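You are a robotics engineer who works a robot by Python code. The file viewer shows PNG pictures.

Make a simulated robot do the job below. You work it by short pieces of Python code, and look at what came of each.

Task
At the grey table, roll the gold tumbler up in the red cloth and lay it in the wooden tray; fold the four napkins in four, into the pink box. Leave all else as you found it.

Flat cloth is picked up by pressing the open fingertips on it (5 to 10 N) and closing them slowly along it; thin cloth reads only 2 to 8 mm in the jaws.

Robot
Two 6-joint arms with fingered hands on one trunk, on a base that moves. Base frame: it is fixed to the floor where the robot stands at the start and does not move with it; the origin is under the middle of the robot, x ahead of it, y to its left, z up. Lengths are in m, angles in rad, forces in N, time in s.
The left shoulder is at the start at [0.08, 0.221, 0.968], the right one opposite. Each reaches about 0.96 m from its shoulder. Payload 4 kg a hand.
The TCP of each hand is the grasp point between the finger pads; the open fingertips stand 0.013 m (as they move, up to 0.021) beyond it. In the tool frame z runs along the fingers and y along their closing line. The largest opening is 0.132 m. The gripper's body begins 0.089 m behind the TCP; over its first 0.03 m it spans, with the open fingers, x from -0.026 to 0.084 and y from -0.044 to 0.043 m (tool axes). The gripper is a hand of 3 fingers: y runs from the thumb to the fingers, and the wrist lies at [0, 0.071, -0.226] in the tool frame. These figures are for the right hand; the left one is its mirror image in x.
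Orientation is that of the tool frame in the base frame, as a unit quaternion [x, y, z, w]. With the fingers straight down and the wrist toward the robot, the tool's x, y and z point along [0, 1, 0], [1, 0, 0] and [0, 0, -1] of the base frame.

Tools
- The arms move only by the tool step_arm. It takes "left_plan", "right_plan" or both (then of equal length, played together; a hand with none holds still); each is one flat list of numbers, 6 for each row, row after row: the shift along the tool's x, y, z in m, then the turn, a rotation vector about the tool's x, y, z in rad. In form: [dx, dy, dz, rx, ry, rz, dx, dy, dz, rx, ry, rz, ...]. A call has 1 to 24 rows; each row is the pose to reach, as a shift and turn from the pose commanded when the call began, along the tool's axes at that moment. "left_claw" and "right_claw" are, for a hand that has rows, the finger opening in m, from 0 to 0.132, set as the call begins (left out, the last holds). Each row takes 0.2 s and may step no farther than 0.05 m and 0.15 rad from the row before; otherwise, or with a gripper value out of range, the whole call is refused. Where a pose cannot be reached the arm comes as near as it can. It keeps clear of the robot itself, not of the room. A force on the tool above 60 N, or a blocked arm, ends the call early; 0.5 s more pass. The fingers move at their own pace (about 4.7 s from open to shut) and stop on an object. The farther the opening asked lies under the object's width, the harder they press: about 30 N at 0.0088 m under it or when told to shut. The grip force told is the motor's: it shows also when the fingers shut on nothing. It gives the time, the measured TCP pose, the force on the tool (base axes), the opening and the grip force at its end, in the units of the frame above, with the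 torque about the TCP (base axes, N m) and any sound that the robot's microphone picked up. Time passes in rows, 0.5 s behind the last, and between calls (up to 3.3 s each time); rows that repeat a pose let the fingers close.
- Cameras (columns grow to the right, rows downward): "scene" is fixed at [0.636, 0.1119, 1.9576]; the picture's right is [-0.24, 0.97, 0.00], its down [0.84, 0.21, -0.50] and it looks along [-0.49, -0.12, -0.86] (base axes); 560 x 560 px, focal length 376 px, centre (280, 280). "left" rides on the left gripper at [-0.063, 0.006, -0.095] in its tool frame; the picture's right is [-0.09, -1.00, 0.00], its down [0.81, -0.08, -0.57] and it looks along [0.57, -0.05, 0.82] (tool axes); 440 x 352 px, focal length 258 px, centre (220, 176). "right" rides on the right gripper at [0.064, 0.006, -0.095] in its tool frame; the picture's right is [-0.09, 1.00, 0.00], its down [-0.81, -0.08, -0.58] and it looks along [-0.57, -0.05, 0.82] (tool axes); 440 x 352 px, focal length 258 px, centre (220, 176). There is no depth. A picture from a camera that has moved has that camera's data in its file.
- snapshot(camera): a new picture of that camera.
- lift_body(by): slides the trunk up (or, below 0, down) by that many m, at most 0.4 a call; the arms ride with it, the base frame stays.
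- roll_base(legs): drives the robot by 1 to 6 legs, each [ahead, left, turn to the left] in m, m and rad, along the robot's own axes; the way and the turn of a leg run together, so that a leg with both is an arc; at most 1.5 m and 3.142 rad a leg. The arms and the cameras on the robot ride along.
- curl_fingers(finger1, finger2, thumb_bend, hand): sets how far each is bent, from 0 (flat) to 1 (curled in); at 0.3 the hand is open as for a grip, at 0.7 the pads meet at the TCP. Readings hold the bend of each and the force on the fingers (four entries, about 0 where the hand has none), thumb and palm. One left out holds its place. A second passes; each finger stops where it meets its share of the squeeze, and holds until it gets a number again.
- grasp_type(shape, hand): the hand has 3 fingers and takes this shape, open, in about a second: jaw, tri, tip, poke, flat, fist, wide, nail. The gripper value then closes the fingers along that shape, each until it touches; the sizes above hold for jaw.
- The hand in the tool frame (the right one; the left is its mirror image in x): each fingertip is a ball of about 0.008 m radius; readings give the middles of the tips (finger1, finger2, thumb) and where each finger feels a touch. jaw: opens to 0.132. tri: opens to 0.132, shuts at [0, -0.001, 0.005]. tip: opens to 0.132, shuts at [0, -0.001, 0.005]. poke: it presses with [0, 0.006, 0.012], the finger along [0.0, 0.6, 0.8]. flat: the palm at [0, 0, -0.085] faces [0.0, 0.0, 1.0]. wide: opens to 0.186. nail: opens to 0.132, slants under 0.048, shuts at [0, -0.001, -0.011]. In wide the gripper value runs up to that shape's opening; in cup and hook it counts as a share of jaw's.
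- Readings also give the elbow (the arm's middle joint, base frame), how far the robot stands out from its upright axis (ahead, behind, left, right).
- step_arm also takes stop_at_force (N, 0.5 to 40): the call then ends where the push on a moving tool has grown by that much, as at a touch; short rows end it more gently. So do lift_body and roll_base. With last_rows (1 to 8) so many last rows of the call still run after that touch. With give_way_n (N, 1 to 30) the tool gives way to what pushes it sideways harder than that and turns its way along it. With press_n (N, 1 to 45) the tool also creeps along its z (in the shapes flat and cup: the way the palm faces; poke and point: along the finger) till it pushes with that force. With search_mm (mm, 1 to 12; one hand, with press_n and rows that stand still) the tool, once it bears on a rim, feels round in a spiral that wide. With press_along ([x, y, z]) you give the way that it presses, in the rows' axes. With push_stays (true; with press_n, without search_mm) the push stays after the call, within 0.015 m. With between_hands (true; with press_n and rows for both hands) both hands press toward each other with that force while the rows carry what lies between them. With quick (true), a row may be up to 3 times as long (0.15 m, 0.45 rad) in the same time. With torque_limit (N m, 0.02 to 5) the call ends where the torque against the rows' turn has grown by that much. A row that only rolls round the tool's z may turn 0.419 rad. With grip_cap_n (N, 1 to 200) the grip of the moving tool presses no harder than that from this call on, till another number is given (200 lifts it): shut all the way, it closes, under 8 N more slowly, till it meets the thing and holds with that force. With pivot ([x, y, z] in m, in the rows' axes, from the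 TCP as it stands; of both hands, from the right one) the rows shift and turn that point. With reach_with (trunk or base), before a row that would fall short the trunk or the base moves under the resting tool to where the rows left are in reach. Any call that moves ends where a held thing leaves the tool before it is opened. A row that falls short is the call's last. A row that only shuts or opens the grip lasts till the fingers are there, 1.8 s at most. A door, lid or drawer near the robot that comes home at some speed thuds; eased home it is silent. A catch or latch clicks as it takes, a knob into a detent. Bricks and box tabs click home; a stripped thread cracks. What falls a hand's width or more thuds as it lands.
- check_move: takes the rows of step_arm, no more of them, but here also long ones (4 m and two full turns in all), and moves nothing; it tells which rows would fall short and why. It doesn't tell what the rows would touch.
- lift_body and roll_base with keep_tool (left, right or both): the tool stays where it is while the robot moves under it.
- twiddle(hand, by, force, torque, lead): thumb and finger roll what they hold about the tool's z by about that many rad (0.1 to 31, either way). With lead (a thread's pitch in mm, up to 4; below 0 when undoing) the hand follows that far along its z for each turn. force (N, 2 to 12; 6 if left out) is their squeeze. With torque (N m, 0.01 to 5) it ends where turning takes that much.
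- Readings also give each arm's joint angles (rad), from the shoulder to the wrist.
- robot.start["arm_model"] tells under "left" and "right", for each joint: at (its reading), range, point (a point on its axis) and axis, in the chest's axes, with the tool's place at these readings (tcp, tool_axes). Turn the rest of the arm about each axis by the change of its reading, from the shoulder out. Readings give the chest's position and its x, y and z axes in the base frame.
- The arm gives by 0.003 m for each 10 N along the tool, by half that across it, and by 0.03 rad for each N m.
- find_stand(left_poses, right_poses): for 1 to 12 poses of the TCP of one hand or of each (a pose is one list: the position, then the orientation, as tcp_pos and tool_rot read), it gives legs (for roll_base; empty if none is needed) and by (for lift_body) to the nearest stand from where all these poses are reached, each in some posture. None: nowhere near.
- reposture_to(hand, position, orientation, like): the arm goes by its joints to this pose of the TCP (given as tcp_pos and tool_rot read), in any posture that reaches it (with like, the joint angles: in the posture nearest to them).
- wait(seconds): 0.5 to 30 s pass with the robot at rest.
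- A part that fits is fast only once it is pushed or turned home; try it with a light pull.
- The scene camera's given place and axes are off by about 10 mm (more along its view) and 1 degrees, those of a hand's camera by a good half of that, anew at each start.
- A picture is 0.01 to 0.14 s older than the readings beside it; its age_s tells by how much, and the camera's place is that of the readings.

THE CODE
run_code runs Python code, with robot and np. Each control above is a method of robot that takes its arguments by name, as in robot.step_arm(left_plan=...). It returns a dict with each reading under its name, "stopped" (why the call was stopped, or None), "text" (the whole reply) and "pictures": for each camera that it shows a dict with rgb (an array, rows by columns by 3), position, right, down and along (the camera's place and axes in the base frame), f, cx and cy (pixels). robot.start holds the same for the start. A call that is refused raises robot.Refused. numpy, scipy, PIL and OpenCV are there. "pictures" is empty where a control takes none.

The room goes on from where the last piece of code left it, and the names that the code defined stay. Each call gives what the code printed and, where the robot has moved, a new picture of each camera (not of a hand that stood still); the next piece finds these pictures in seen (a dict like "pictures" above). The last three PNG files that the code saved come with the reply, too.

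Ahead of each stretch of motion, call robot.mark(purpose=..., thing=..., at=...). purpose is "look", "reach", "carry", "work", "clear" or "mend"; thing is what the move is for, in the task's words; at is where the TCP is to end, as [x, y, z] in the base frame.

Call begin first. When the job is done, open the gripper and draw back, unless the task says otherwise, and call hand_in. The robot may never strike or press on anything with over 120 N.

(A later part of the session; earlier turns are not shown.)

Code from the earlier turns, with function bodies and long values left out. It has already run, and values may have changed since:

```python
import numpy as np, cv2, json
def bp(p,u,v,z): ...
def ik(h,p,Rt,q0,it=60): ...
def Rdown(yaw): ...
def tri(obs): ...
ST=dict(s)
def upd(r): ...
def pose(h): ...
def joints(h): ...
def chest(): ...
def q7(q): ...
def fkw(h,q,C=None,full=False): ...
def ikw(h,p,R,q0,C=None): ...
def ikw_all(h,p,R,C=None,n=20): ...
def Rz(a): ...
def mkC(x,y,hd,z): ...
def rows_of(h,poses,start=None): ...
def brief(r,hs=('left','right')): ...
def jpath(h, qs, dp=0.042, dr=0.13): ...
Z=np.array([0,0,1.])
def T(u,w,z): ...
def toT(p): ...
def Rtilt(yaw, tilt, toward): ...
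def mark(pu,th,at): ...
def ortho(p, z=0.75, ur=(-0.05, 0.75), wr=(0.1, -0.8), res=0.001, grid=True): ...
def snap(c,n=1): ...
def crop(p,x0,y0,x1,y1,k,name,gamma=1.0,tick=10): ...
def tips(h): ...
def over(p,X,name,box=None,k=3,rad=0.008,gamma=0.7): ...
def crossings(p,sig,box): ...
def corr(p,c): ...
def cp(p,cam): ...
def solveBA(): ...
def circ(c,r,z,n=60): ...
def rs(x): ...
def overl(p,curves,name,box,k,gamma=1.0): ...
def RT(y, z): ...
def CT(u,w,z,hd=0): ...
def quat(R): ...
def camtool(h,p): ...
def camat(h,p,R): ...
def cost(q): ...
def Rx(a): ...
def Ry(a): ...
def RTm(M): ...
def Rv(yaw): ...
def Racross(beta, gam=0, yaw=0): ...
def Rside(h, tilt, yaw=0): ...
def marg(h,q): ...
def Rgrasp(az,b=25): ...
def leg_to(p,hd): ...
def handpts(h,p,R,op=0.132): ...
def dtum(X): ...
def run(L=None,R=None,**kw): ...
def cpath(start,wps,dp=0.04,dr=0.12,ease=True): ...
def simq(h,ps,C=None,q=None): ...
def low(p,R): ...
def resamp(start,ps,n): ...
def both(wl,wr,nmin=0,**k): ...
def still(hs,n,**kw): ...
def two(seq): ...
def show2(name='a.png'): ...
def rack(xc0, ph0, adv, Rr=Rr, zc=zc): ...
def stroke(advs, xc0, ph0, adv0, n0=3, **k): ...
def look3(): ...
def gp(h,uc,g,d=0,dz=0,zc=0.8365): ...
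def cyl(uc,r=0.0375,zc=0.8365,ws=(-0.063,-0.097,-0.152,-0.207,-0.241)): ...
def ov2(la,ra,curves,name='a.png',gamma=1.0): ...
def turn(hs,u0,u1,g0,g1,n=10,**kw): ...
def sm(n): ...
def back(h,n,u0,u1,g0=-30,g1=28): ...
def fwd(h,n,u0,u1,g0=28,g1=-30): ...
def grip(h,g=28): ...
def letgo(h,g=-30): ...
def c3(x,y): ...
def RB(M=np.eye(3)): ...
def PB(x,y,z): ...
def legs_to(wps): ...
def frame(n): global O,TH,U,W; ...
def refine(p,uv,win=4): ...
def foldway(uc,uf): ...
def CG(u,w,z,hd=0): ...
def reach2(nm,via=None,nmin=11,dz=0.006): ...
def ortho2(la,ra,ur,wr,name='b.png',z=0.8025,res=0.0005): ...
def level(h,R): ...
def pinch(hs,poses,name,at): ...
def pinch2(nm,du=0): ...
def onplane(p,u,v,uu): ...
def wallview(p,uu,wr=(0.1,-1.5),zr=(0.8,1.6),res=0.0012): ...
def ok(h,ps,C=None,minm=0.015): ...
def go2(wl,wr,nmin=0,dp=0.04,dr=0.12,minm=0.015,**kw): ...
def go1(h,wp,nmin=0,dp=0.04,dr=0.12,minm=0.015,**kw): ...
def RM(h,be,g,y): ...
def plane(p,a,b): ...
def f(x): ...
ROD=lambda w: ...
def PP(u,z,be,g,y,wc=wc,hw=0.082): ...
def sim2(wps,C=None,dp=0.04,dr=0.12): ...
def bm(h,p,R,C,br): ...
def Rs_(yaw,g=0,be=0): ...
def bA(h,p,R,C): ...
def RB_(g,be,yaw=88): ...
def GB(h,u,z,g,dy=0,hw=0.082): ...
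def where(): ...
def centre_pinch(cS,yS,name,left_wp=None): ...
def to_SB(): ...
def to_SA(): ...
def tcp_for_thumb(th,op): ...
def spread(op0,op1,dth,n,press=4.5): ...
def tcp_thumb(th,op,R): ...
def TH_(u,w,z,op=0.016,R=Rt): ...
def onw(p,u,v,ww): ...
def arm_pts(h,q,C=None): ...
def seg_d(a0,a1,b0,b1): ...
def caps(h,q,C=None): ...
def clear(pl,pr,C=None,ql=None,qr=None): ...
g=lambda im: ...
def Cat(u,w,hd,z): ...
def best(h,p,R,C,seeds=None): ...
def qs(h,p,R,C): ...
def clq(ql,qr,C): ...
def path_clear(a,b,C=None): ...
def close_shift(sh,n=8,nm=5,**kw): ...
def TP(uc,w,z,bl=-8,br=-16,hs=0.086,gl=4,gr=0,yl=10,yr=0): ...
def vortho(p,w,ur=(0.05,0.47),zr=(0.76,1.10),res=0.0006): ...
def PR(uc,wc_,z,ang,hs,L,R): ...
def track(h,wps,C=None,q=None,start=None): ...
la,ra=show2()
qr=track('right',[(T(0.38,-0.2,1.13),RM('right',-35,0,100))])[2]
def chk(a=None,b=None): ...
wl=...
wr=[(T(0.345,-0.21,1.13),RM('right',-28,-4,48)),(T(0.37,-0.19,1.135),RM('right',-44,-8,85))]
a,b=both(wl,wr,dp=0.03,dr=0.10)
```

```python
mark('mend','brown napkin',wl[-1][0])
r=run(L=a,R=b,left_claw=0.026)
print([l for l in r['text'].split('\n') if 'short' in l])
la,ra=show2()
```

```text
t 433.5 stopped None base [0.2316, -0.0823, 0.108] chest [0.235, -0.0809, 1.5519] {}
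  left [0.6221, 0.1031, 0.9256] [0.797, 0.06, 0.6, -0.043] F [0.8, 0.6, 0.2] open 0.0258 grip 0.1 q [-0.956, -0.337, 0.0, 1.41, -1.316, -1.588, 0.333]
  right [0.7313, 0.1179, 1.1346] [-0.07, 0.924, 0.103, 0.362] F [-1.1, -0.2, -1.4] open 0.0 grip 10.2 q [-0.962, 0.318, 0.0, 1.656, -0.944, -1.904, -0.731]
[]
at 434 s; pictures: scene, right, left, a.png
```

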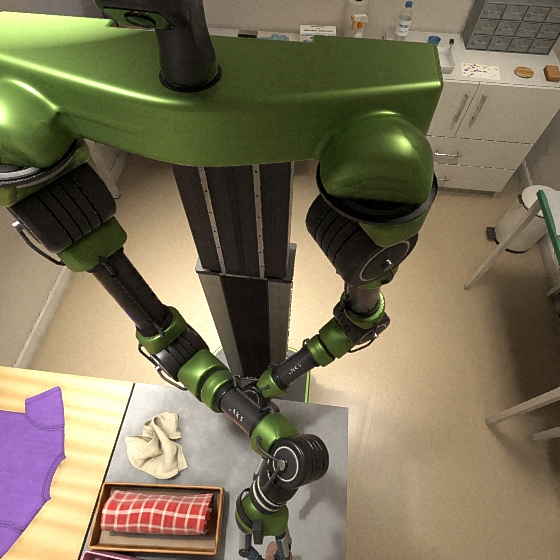

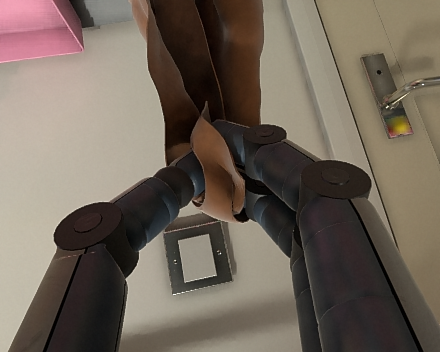

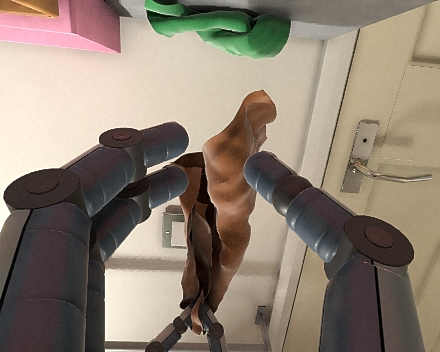

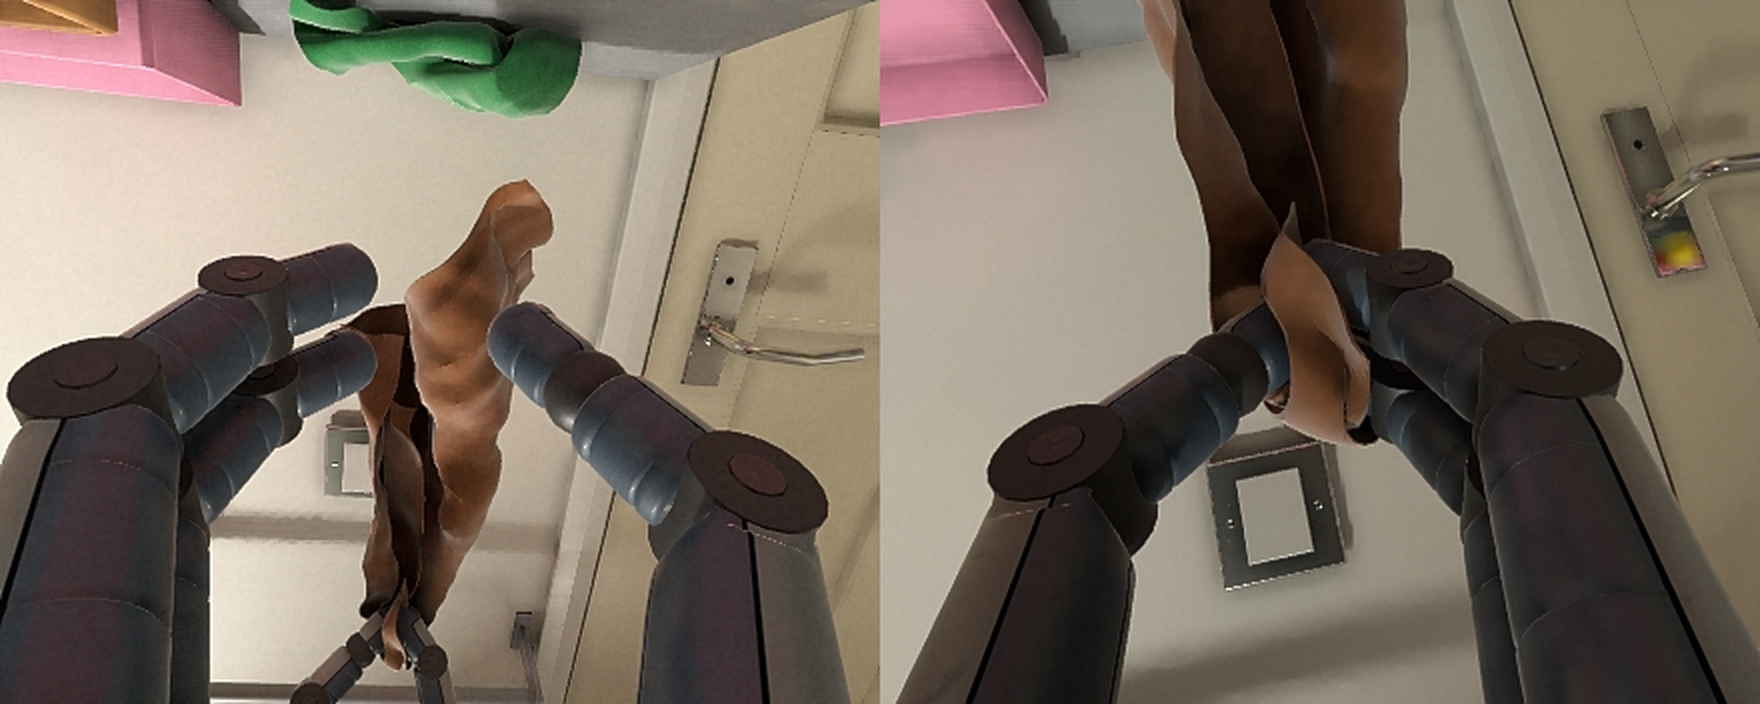

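```python
la=cp(snap('left'),'left'); crop(la,150,80,300,340,5,'a.png',gamma=0.45)
lb=cp(snap('left'),'left'); crop(lb,150,130,240,250,10,'b.png',gamma=0.4)
print(toT(np.array(la['position'])).round(3))
for px in [(168,164),(200,152),(178,168),(200,168),(192,212),(262,92),(204,148)]:
    print(px,[onplane(la,*px,u).round(3).tolist() for u in (0.37,0.41)])
```

```text
[ 0.152 -0.197  0.887]
(168, 164) [[0.37, -0.224, 0.958], [0.41, -0.229, 0.971]]
(200, 152) [[0.37, -0.197, 0.945], [0.41, -0.197, 0.955]]
(178, 168) [[0.37, -0.215, 0.961], [0.41, -0.219, 0.974]]
(200, 168) [[0.37, -0.196, 0.959], [0.41, -0.196, 0.972]]
(192, 212) [[0.37, -0.201, 1.003], [0.41, -0.201, 1.025]]
(262, 92) [[0.37, -0.15, 0.89], [0.41, -0.142, 0.891]]
(204, 148) [[0.37, -0.194, 0.941], [0.41, -0.193, 0.951]]
at 434 s; pictures: a.png, b.png
```

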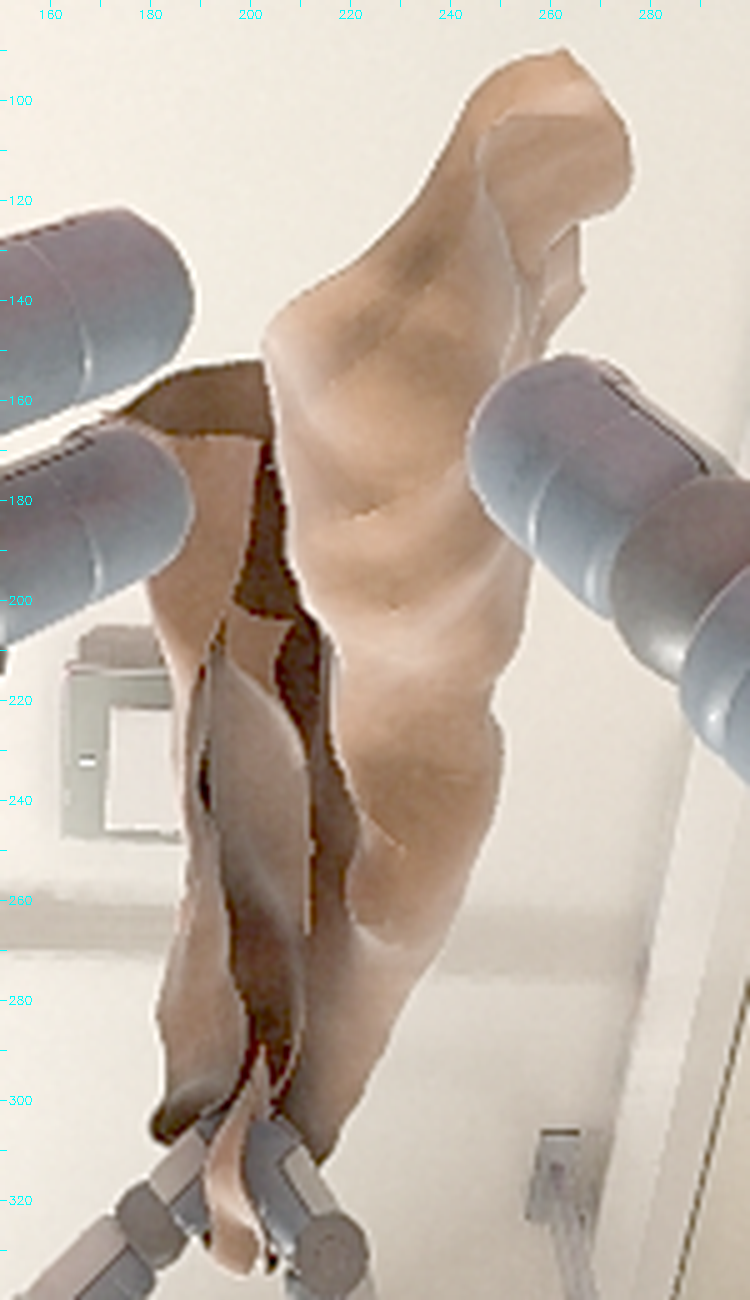

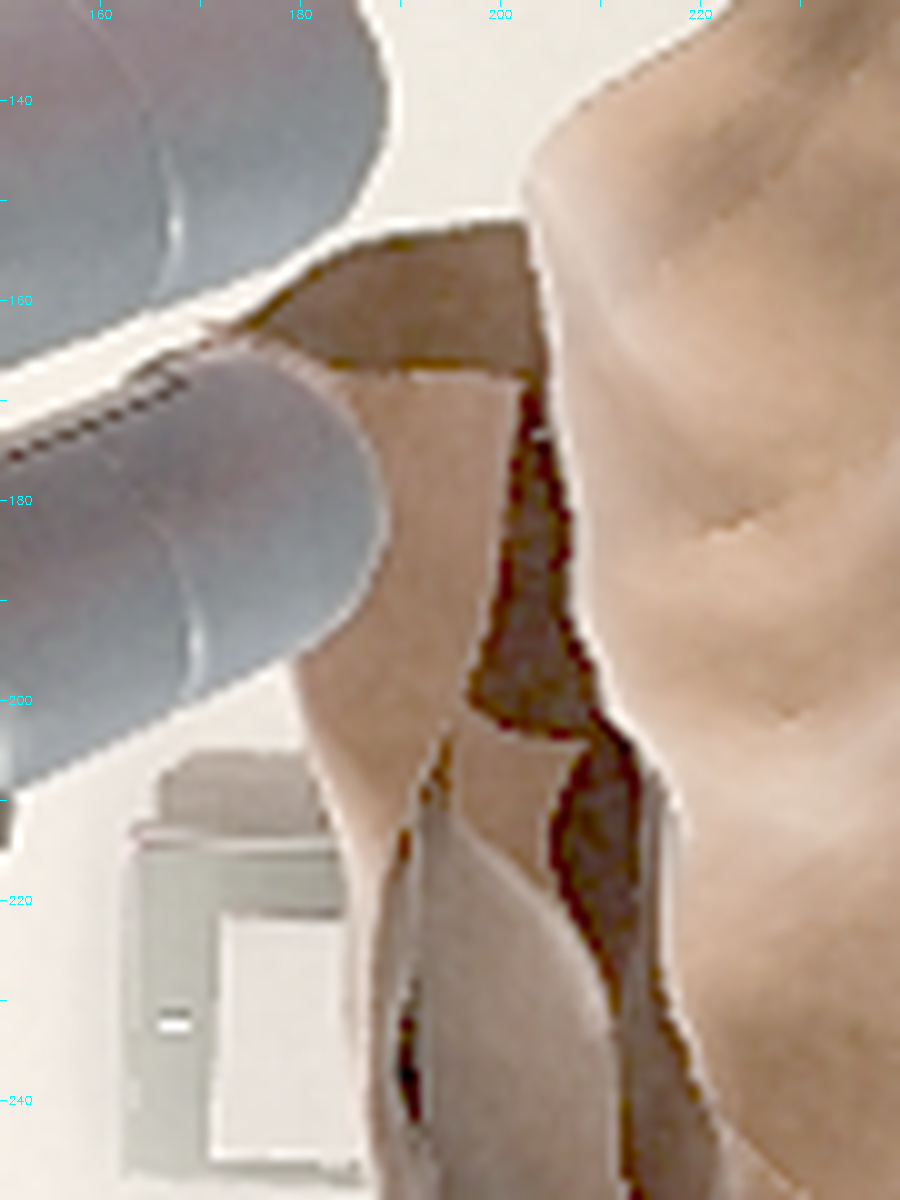

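```python
la0=lb
Rl=RM('left',-76,0,100)
r=go1('left',[(T(0.312,-0.222,0.958),Rl)],dp=0.025)
la=cp(snap('left'),'left'); crop(la,130,40,330,260,5,'a.png',gamma=0.45); print(toT(np.array(la['position'])).round(3))
```

```text
left n 4 err 0.0000 margin 0.31 maxdq 0.05 qend [-0.89 -0.16  1.34 -1.32 -1.69  0.26]
t 434.8 stopped None base [0.2316, -0.0822, 0.108] chest [0.2355, -0.0814, 1.5519] {}
  left [0.6781, 0.0791, 0.9581] [0.781, 0.114, 0.607, -0.087] F [1.3, -0.2, -0.3] open 0.0258 grip 0.2 q [-0.894, -0.164, 0.0, 1.356, -1.314, -1.693, 0.257]
[ 0.208 -0.242  0.916]
at 435 s; pictures: scene, left, a.png
```

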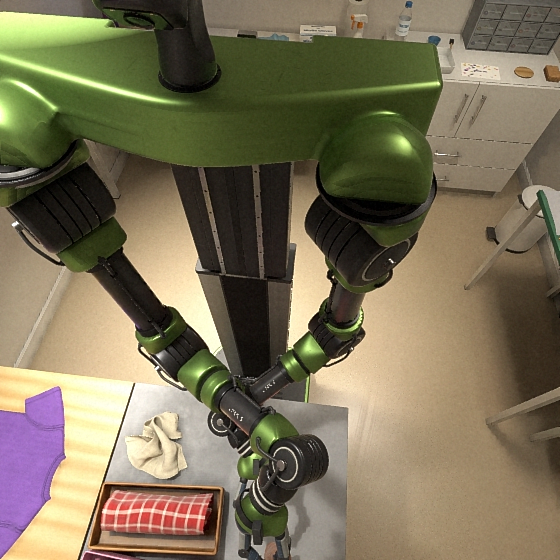

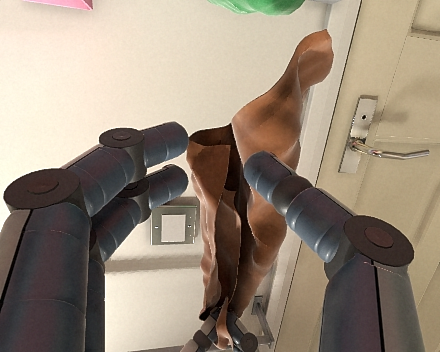

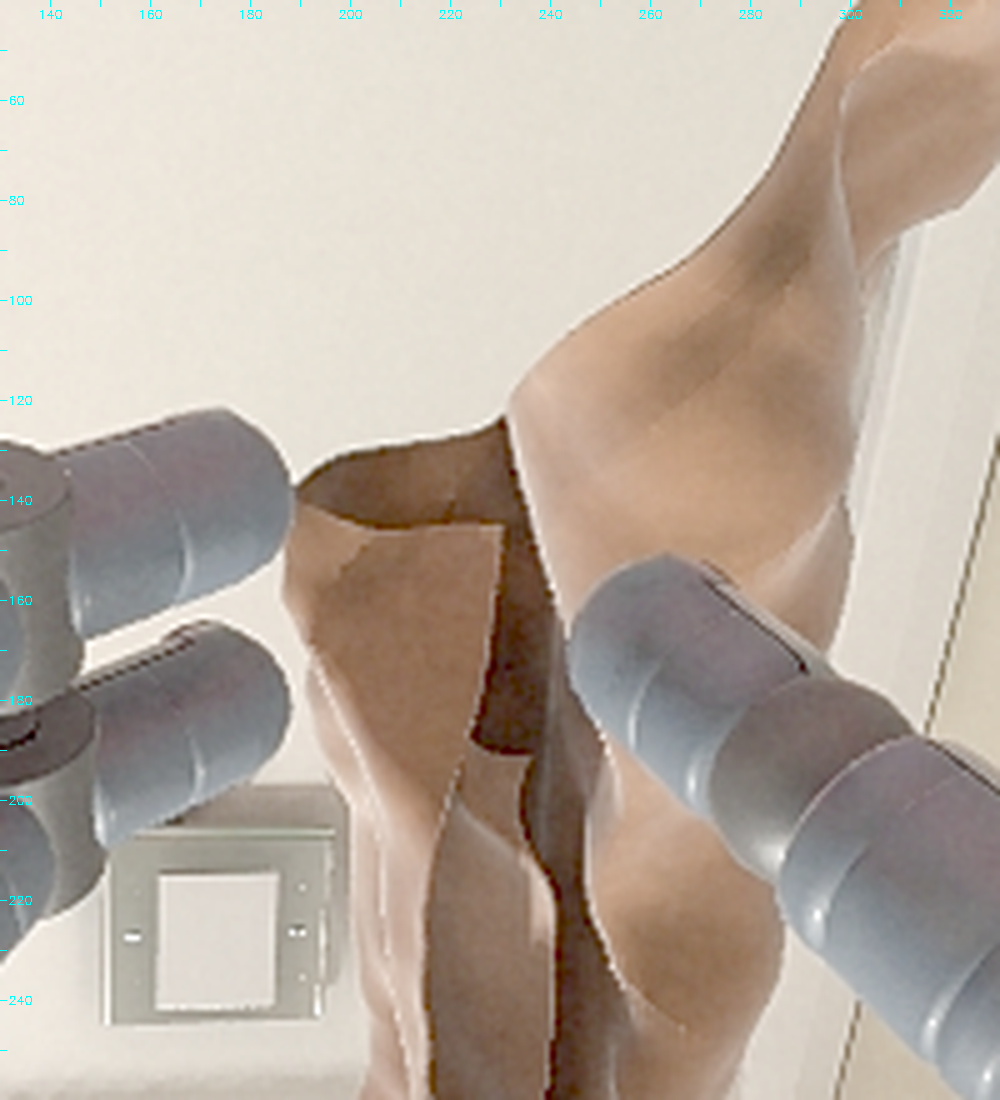

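```python
p,R=pose('left')
for nm,a_,b_ in [('tip',(203,167.5),(230.5,145)),('inner',(209,204),(236,191)),('bend',(172,163),(188,138)),('body',(203,148),(231,121)),('bottom',(262,91),(326,30))]:
    X,e=tri([(la0,*a_),(la,*b_)]); print(nm,toT(X).round(3),(R.T@(X-p)).round(3),e)
```

```text
tip [ 0.393 -0.193  0.966] [ 0.028 -0.015  0.08 ] [[-0.0, -0.2], [0.1, 0.4]]
inner [ 0.393 -0.184  1.005] [ 0.066 -0.023  0.072] [[0.0, -0.4], [0.0, 0.6]]
bend [ 0.4   -0.224  0.965] [0.028 0.018 0.082] [[-0.4, -1.3], [0.5, 1.7]]
body [ 0.395 -0.194  0.947] [ 0.011 -0.013  0.087] [[0.1, 0.4], [-0.1, -0.5]]
bottom [ 0.36  -0.153  0.889] [-0.053 -0.06   0.074] [[-0.6, -1.5], [0.6, 2.3]]
at 435 s; pictures: none, as the robot has not moved
```

```python
Rl=RM('left',-80,0,100)
r=go1('left',[(T(0.36,-0.219,0.977),Rl),(T(0.404,-0.2105,0.979),Rl)],dp=0.02,left_claw=0.03)
print(toT(tips('left')).round(3))
la=cp(snap('left'),'left'); crop(la,120,60,340,280,5,'a.png',gamma=0.45)
```

```text
left n 6 err 0.0000 margin 0.34 maxdq 0.04 qend [-0.66 -0.02  1.22 -1.45 -1.5   0.25]
t 436.5 stopped None base [0.2316, -0.0822, 0.108] chest [0.236, -0.0814, 1.5519] {}
  left [0.7675, 0.1006, 0.9788] [0.757, 0.111, 0.637, -0.091] F [1.0, -0.3, -0.1] open 0.0294 grip 0.1 q [-0.668, -0.023, 0.0, 1.229, -1.456, -1.503, 0.253]
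[[ 0.41  -0.233  0.967]
 [ 0.415 -0.231  0.99 ]
 [ 0.404 -0.186  0.978]]
at 437 s; pictures: scene, left, a.png
```

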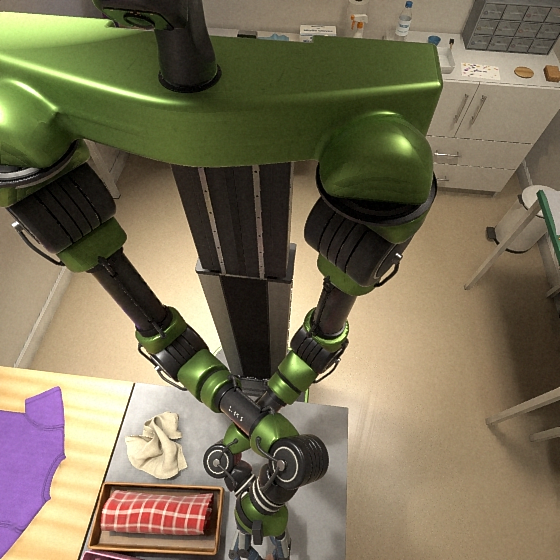

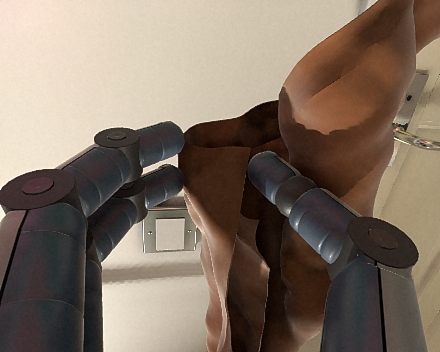

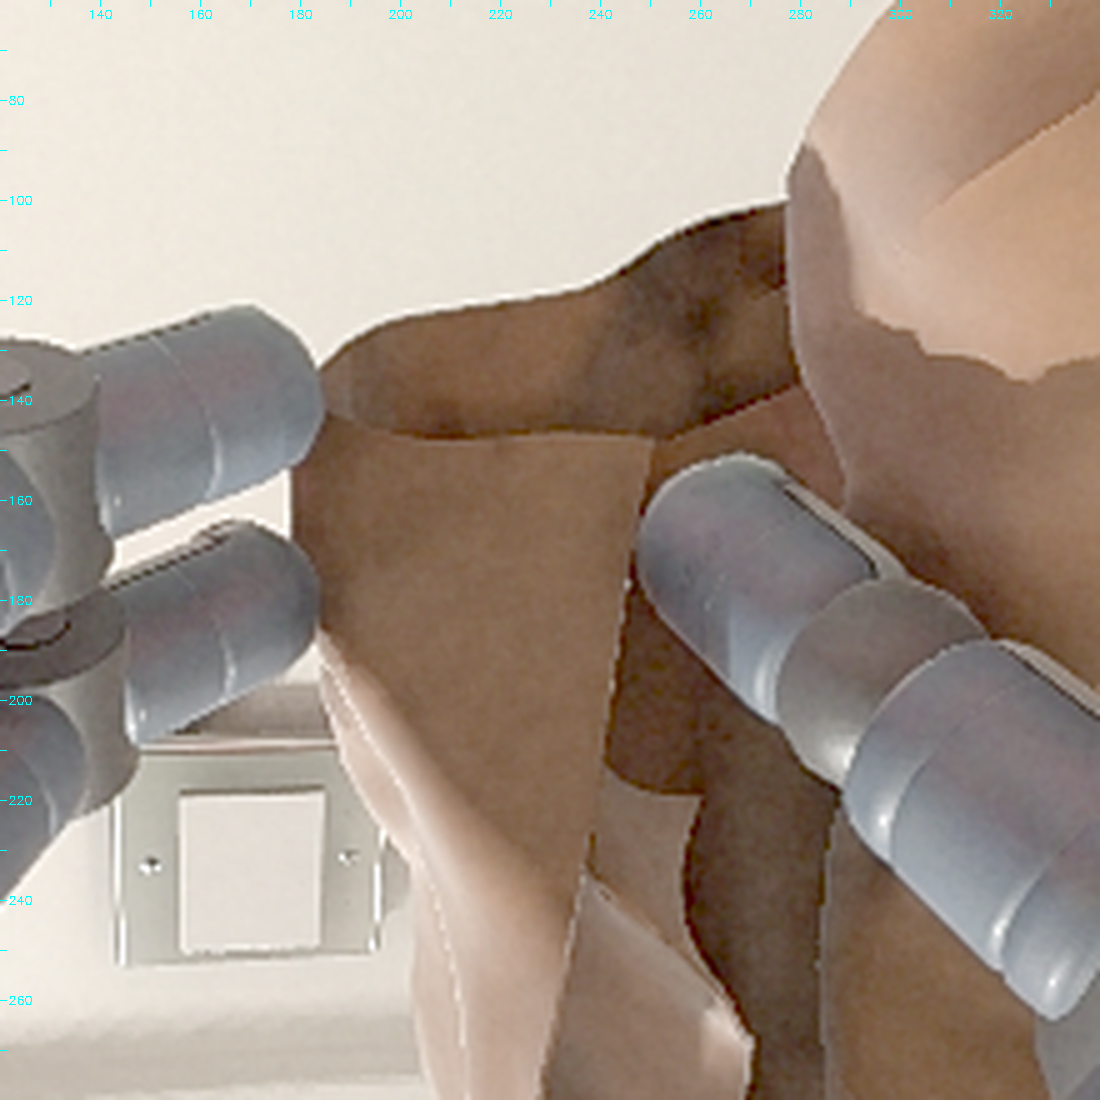

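```python
p,R=pose('left')
tg=p+Rl[:,2]*0.012+Z*0.005
r=run(L=[((p+tg)/2,Rl),(tg,Rl)])
r=still(['left'],8,left_claw=0.0,grip_cap_n=10); print(ST['left_fingertips'])
la=cp(snap('left'),'left'); crop(la,120,60,340,280,5,'a.png',gamma=0.45)
```

```text
t 437.8 stopped None base [0.2316, -0.0822, 0.108] chest [0.2361, -0.0814, 1.5519] {}
  left [0.7789, 0.1043, 0.9822] [0.758, 0.108, 0.637, -0.094] F [1.3, -0.3, -0.3] open 0.0294 grip 0.1 q [-0.642, -0.005, 0.0, 1.216, -1.468, -1.484, 0.236]
t 441.3 stopped None base [0.2316, -0.0822, 0.108] chest [0.2358, -0.0814, 1.5519] {}
  left [0.779, 0.1039, 0.9824] [0.758, 0.108, 0.637, -0.094] F [1.2, -0.5, -0.1] open 0.0 grip 10.3 q [-0.642, -0.003, 0.0, 1.216, -1.468, -1.484, 0.236]
[[-0.0114, 0.0027, 0.0057], [0.0125, 0.0052, 0.0055], [-0.0003, -0.0058, 0.0057]]
at 441 s; pictures: scene, left, a.png
```

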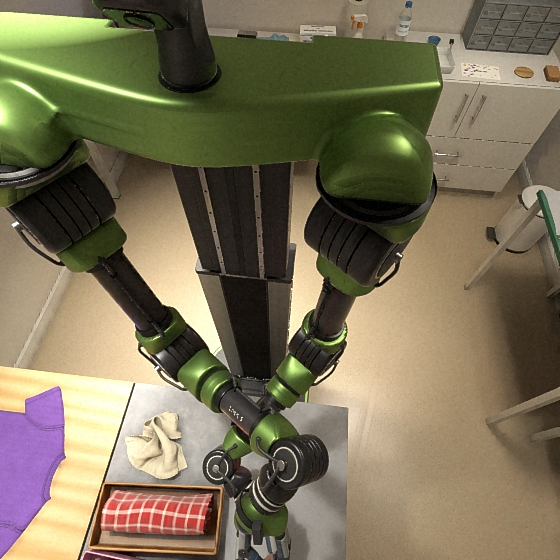

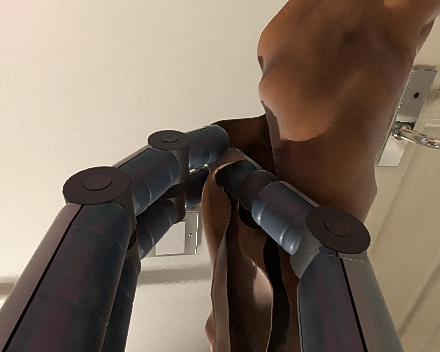

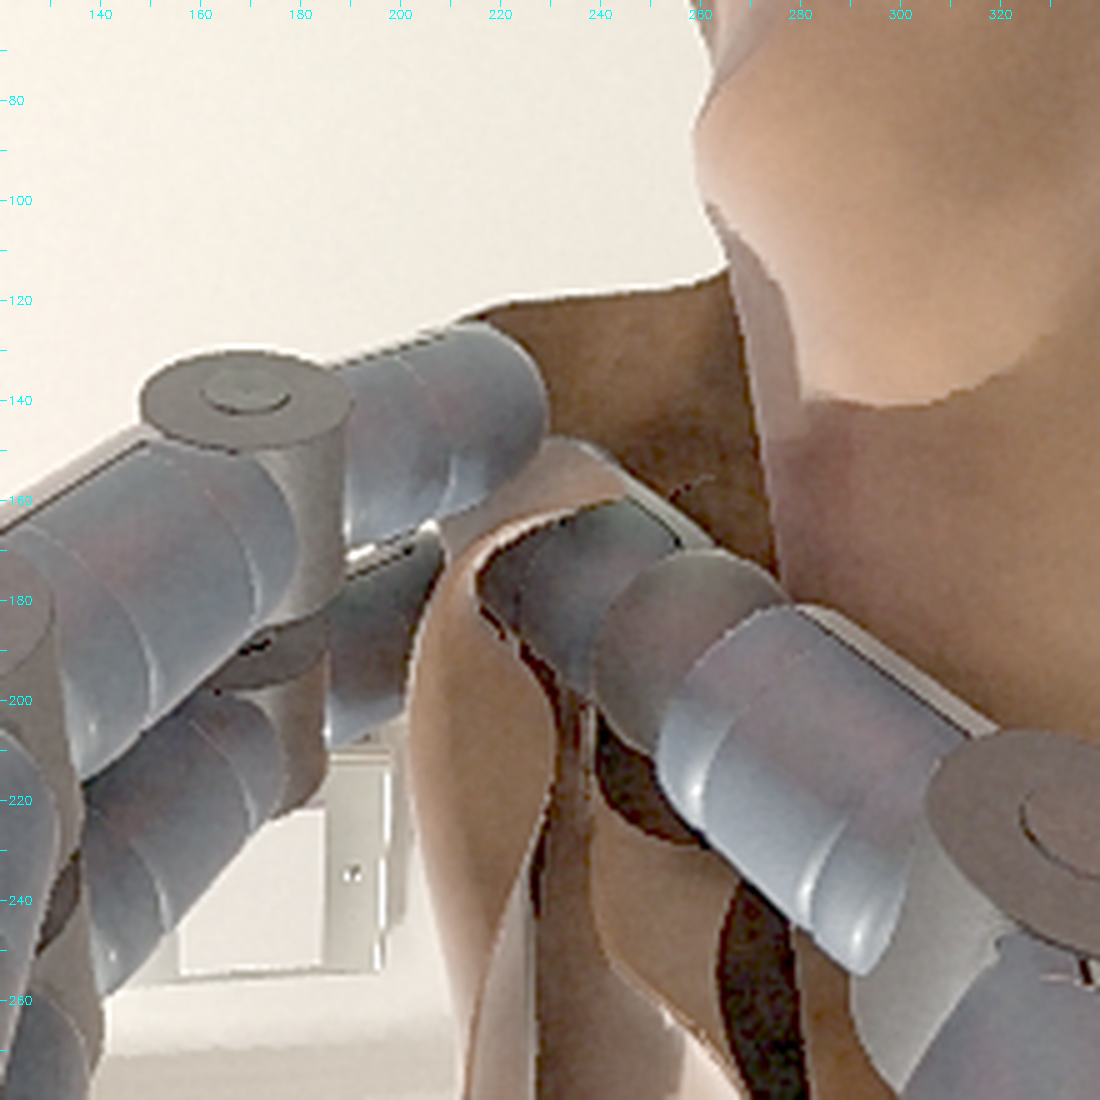

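```python
wl=[(T(0.36,-0.185,0.985),RM('left',-70,0,90)),(T(0.315,-0.115,1.02),RM('left',-42,0,66)),(T(0.335,-0.075,1.07),RM('left',-14,0,34))]
wr=[(T(0.385,-0.205,1.135),RM('right',-42,-6,70)),(T(0.39,-0.245,1.11),RM('right',-34,-2,38)),(T(0.345,-0.255,1.07),RM('right',-24,0,12))]
a,b=both(wl,wr,dp=0.028,dr=0.10)
print(path_clear(a,b),[round(float(np.linalg.norm(x[0]-y[0])),3) for x,y in zip(a,b)]); assert ok('left',a) and ok('right',b)
t=chk(a,b); assert 'every row' in t
mark('work','brown napkin',wl[-1][0])
r=run(L=a,R=b)
la,ra=show2(); sc=cp(snap('scene'),'scene'); crop(sc,200,400,400,560,4,'c.png',gamma=0.7)
```

```text
[0.071 0.065 0.068 0.077 0.089 0.095 0.097 0.098 0.097 0.099 0.102 0.104 0.106 0.109 0.112 0.117 0.12 ] [0.153, 0.152, 0.154, 0.156, 0.159, 0.163, 0.167, 0.171, 0.174, 0.177, 0.179, 0.18, 0.18, 0.179, 0.179, 0.18, 0.18]
left n 17 err 0.0000 margin 0.40 maxdq 0.28 qend [ 0.13 -0.13  2.14 -0.13 -1.3  -2.6 ]
right n 17 err 0.0000 margin 0.17 maxdq 0.10 qend [-0.6   0.07  1.89 -0.27 -1.21 -2.18]
every row is in reach
left fingertips at the last pose, as now bent (base frame): [[0.675, 0.234, 1.061], [0.689, 0.215, 1.067], [0.689, 0.231, 1.065]]
right fingertips at the last pose, as now bent (base frame): [[0.709, 0.042, 1.06], [0.711, 0.064, 1.069], [0.719, 0.052, 1.065]]
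t 445.3 stopped None base [0.2316, -0.0822, 0.108] chest [0.2356, -0.0815, 1.5519] {}
  left [0.6836, 0.2276, 1.0697] [0.902, -0.414, 0.111, 0.053] F [0.0, -0.2, -0.4] open 0.0 grip 9.7 q [0.134, -0.127, 0.0, 2.149, -0.124, -1.299, -2.601]
  right [0.7142, 0.05, 1.0697] [-0.657, 0.724, 0.139, 0.156] F [0.1, -1.9, -1.0] open 0.0 grip 10.3 q [-0.606, 0.061, 0.0, 1.902, -0.278, -1.21, -2.176]
at 446 s; pictures: scene, right, left, a.png, c.png
```

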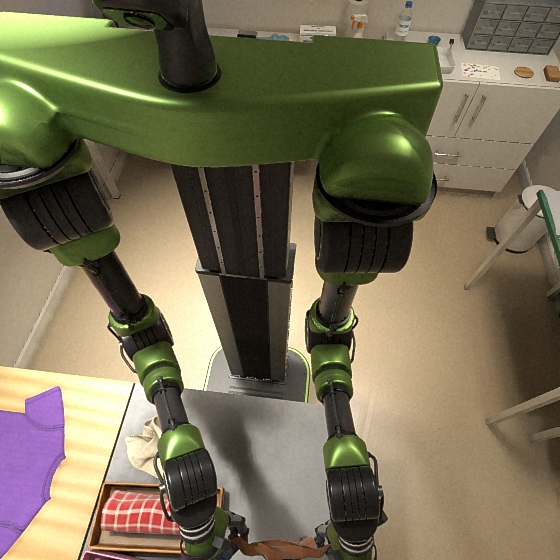

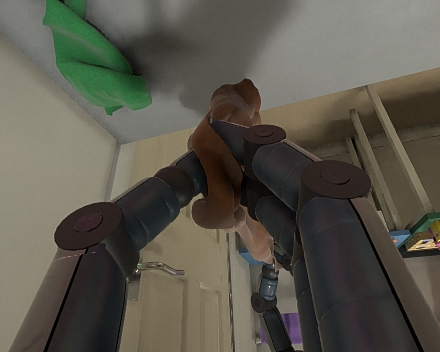

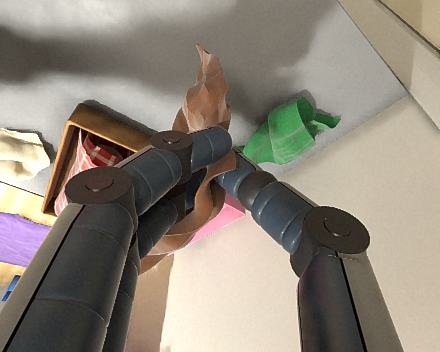

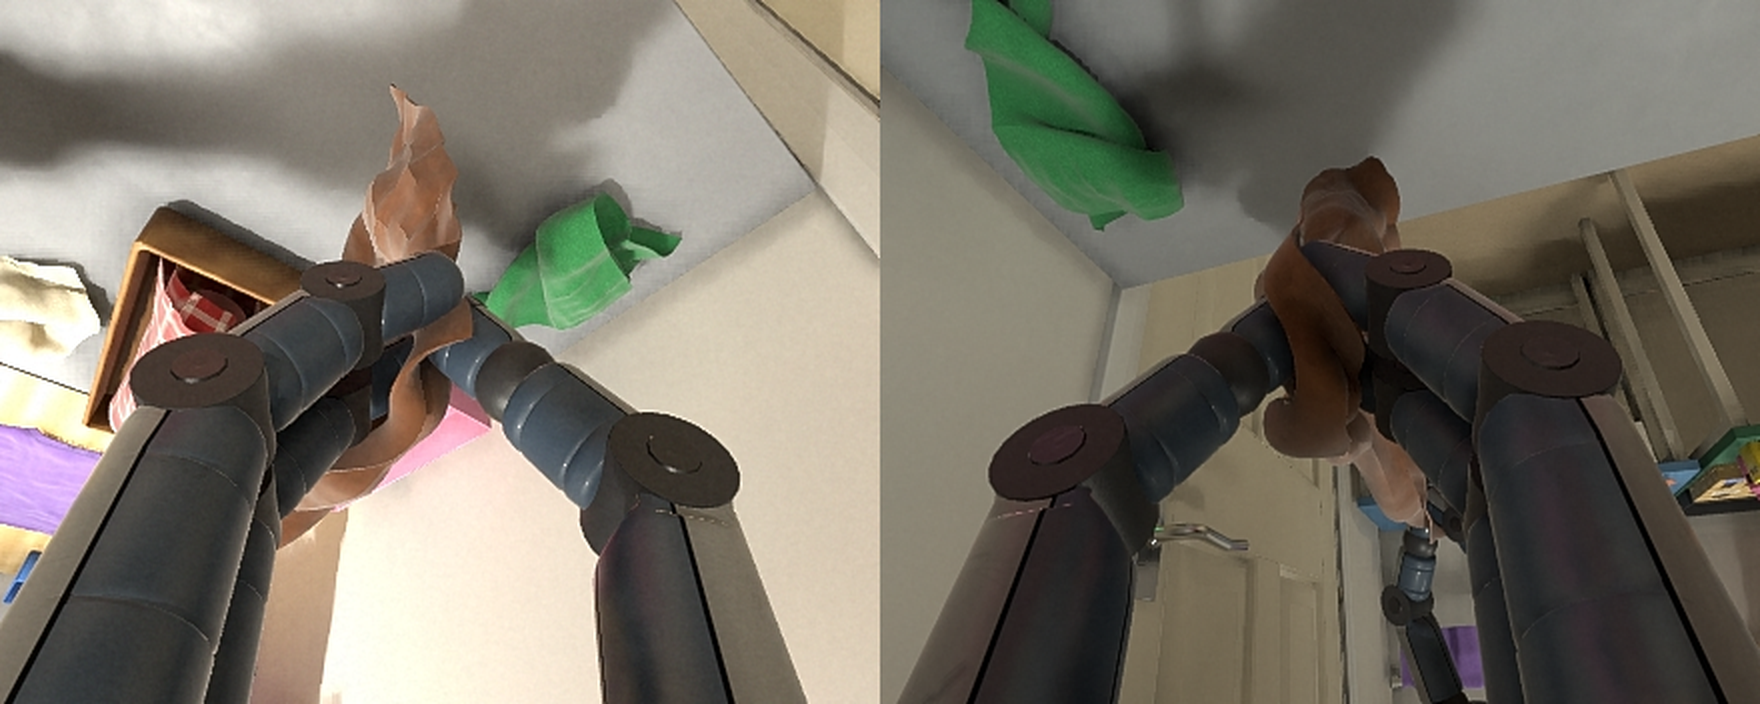

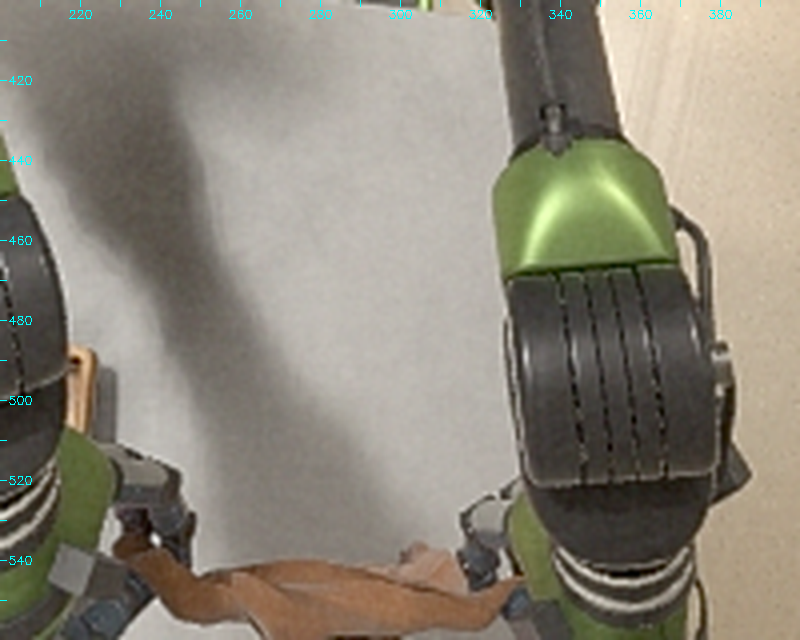

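```python
la=cp(snap('left'),'left'); ra=cp(snap('right'),'right')
crop(la,120,30,280,290,5,'a.png',gamma=0.6); crop(ra,170,60,310,290,5,'b.png',gamma=0.45)
for l_,r_ in [((197,43),(246,79)),((197,43),(225,85)),((227,82),(212,100)),((186,95),(259,100))]:
    X,e=tri([(la,*l_),(ra,*r_)]); print(toT(X).round(3),e)
```

```text
[ 0.338 -0.119  0.851] [[2.9, 2.3], [2.8, -1.2]]
[ 0.352 -0.12   0.851] [[12.3, 11.8], [12.9, -5.0]]
[ 0.384 -0.122  0.876] [[2.6, 2.4], [2.7, -1.5]]
[ 0.335 -0.14   0.919] [[-6.4, -4.2], [-6.1, 3.1]]
at 446 s; pictures: a.png, b.png
```

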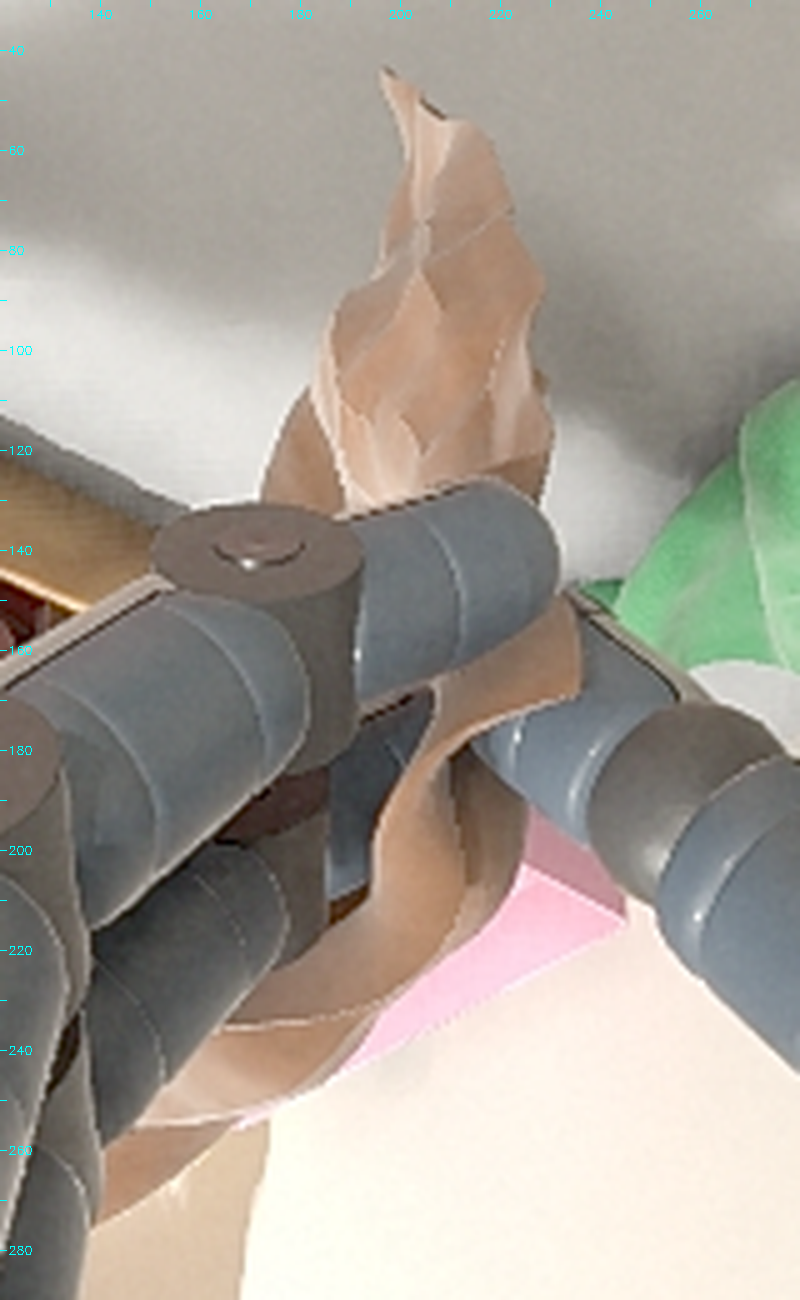

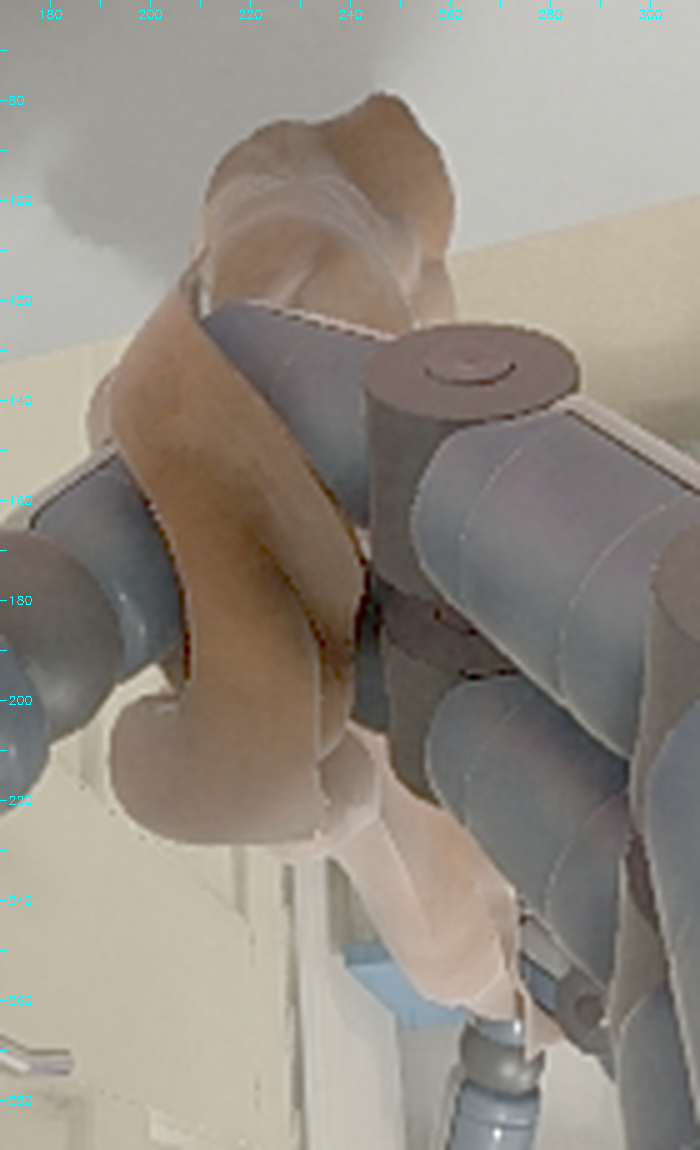

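```python
wl=[(T(0.33,-0.08,1.09),RM('left',-12,0,32)),(T(0.32,-0.10,1.15),RM('left',-6,0,24))]
wr=[(T(0.335,-0.275,1.075),RM('right',-28,0,14)),(T(0.29,-0.295,1.04),RM('right',-45,0,22)),(T(0.26,-0.265,0.975),RM('right',-66,0,28))]
a,b=both(wl,wr,dp=0.025)
a=[pose('left')]*3+a; b=[pose('right')]*3+b
print(path_clear(a,b)); assert ok('left',a) and ok('right',b)
t=chk(a,b); assert 'every row' in t
mark('mend','brown napkin',wr[-1][0])
r=run(L=a,R=b,right_claw=0.04)
la,ra=show2()
```

```text
[0.119 0.119 0.119 0.138 0.15  0.163 0.174 0.18  0.187 0.195 0.199]
left n 11 err 0.0000 margin 0.23 maxdq 0.05 qend [ 0.01 -0.02  2.31 -0.18 -1.61 -2.77]
right n 11 err 0.0000 margin 0.52 maxdq 0.56 qend [-0.69 -0.38  1.69 -1.34 -0.34 -0.41]
every row is in reach
left fingertips at the last pose, as now bent (base frame): [[0.664, 0.21, 1.144], [0.674, 0.188, 1.144], [0.677, 0.204, 1.145]]
right fingertips at the last pose, as now bent (base frame): [[0.627, 0.032, 0.962], [0.63, 0.042, 0.984], [0.637, 0.033, 0.973]]
t 449.7 stopped None base [0.2316, -0.0822, 0.108] chest [0.2351, -0.0822, 1.5519] {}
  left [0.6718, 0.2006, 1.1502] [0.868, -0.494, 0.044, 0.026] F [0.4, 0.0, -0.4] open 0.0 grip 10.2 q [0.01, -0.017, 0.0, 2.316, -0.187, -1.614, -2.766]
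  right [0.6311, 0.0291, 0.9753] [-0.472, 0.694, 0.306, 0.45] F [-0.7, -2.9, -2.8] open 0.0409 grip 0.0 q [-0.689, -0.38, 0.0, 1.7, -1.337, -0.34, -0.415]
at 450 s; pictures: scene, right, left, a.png
```

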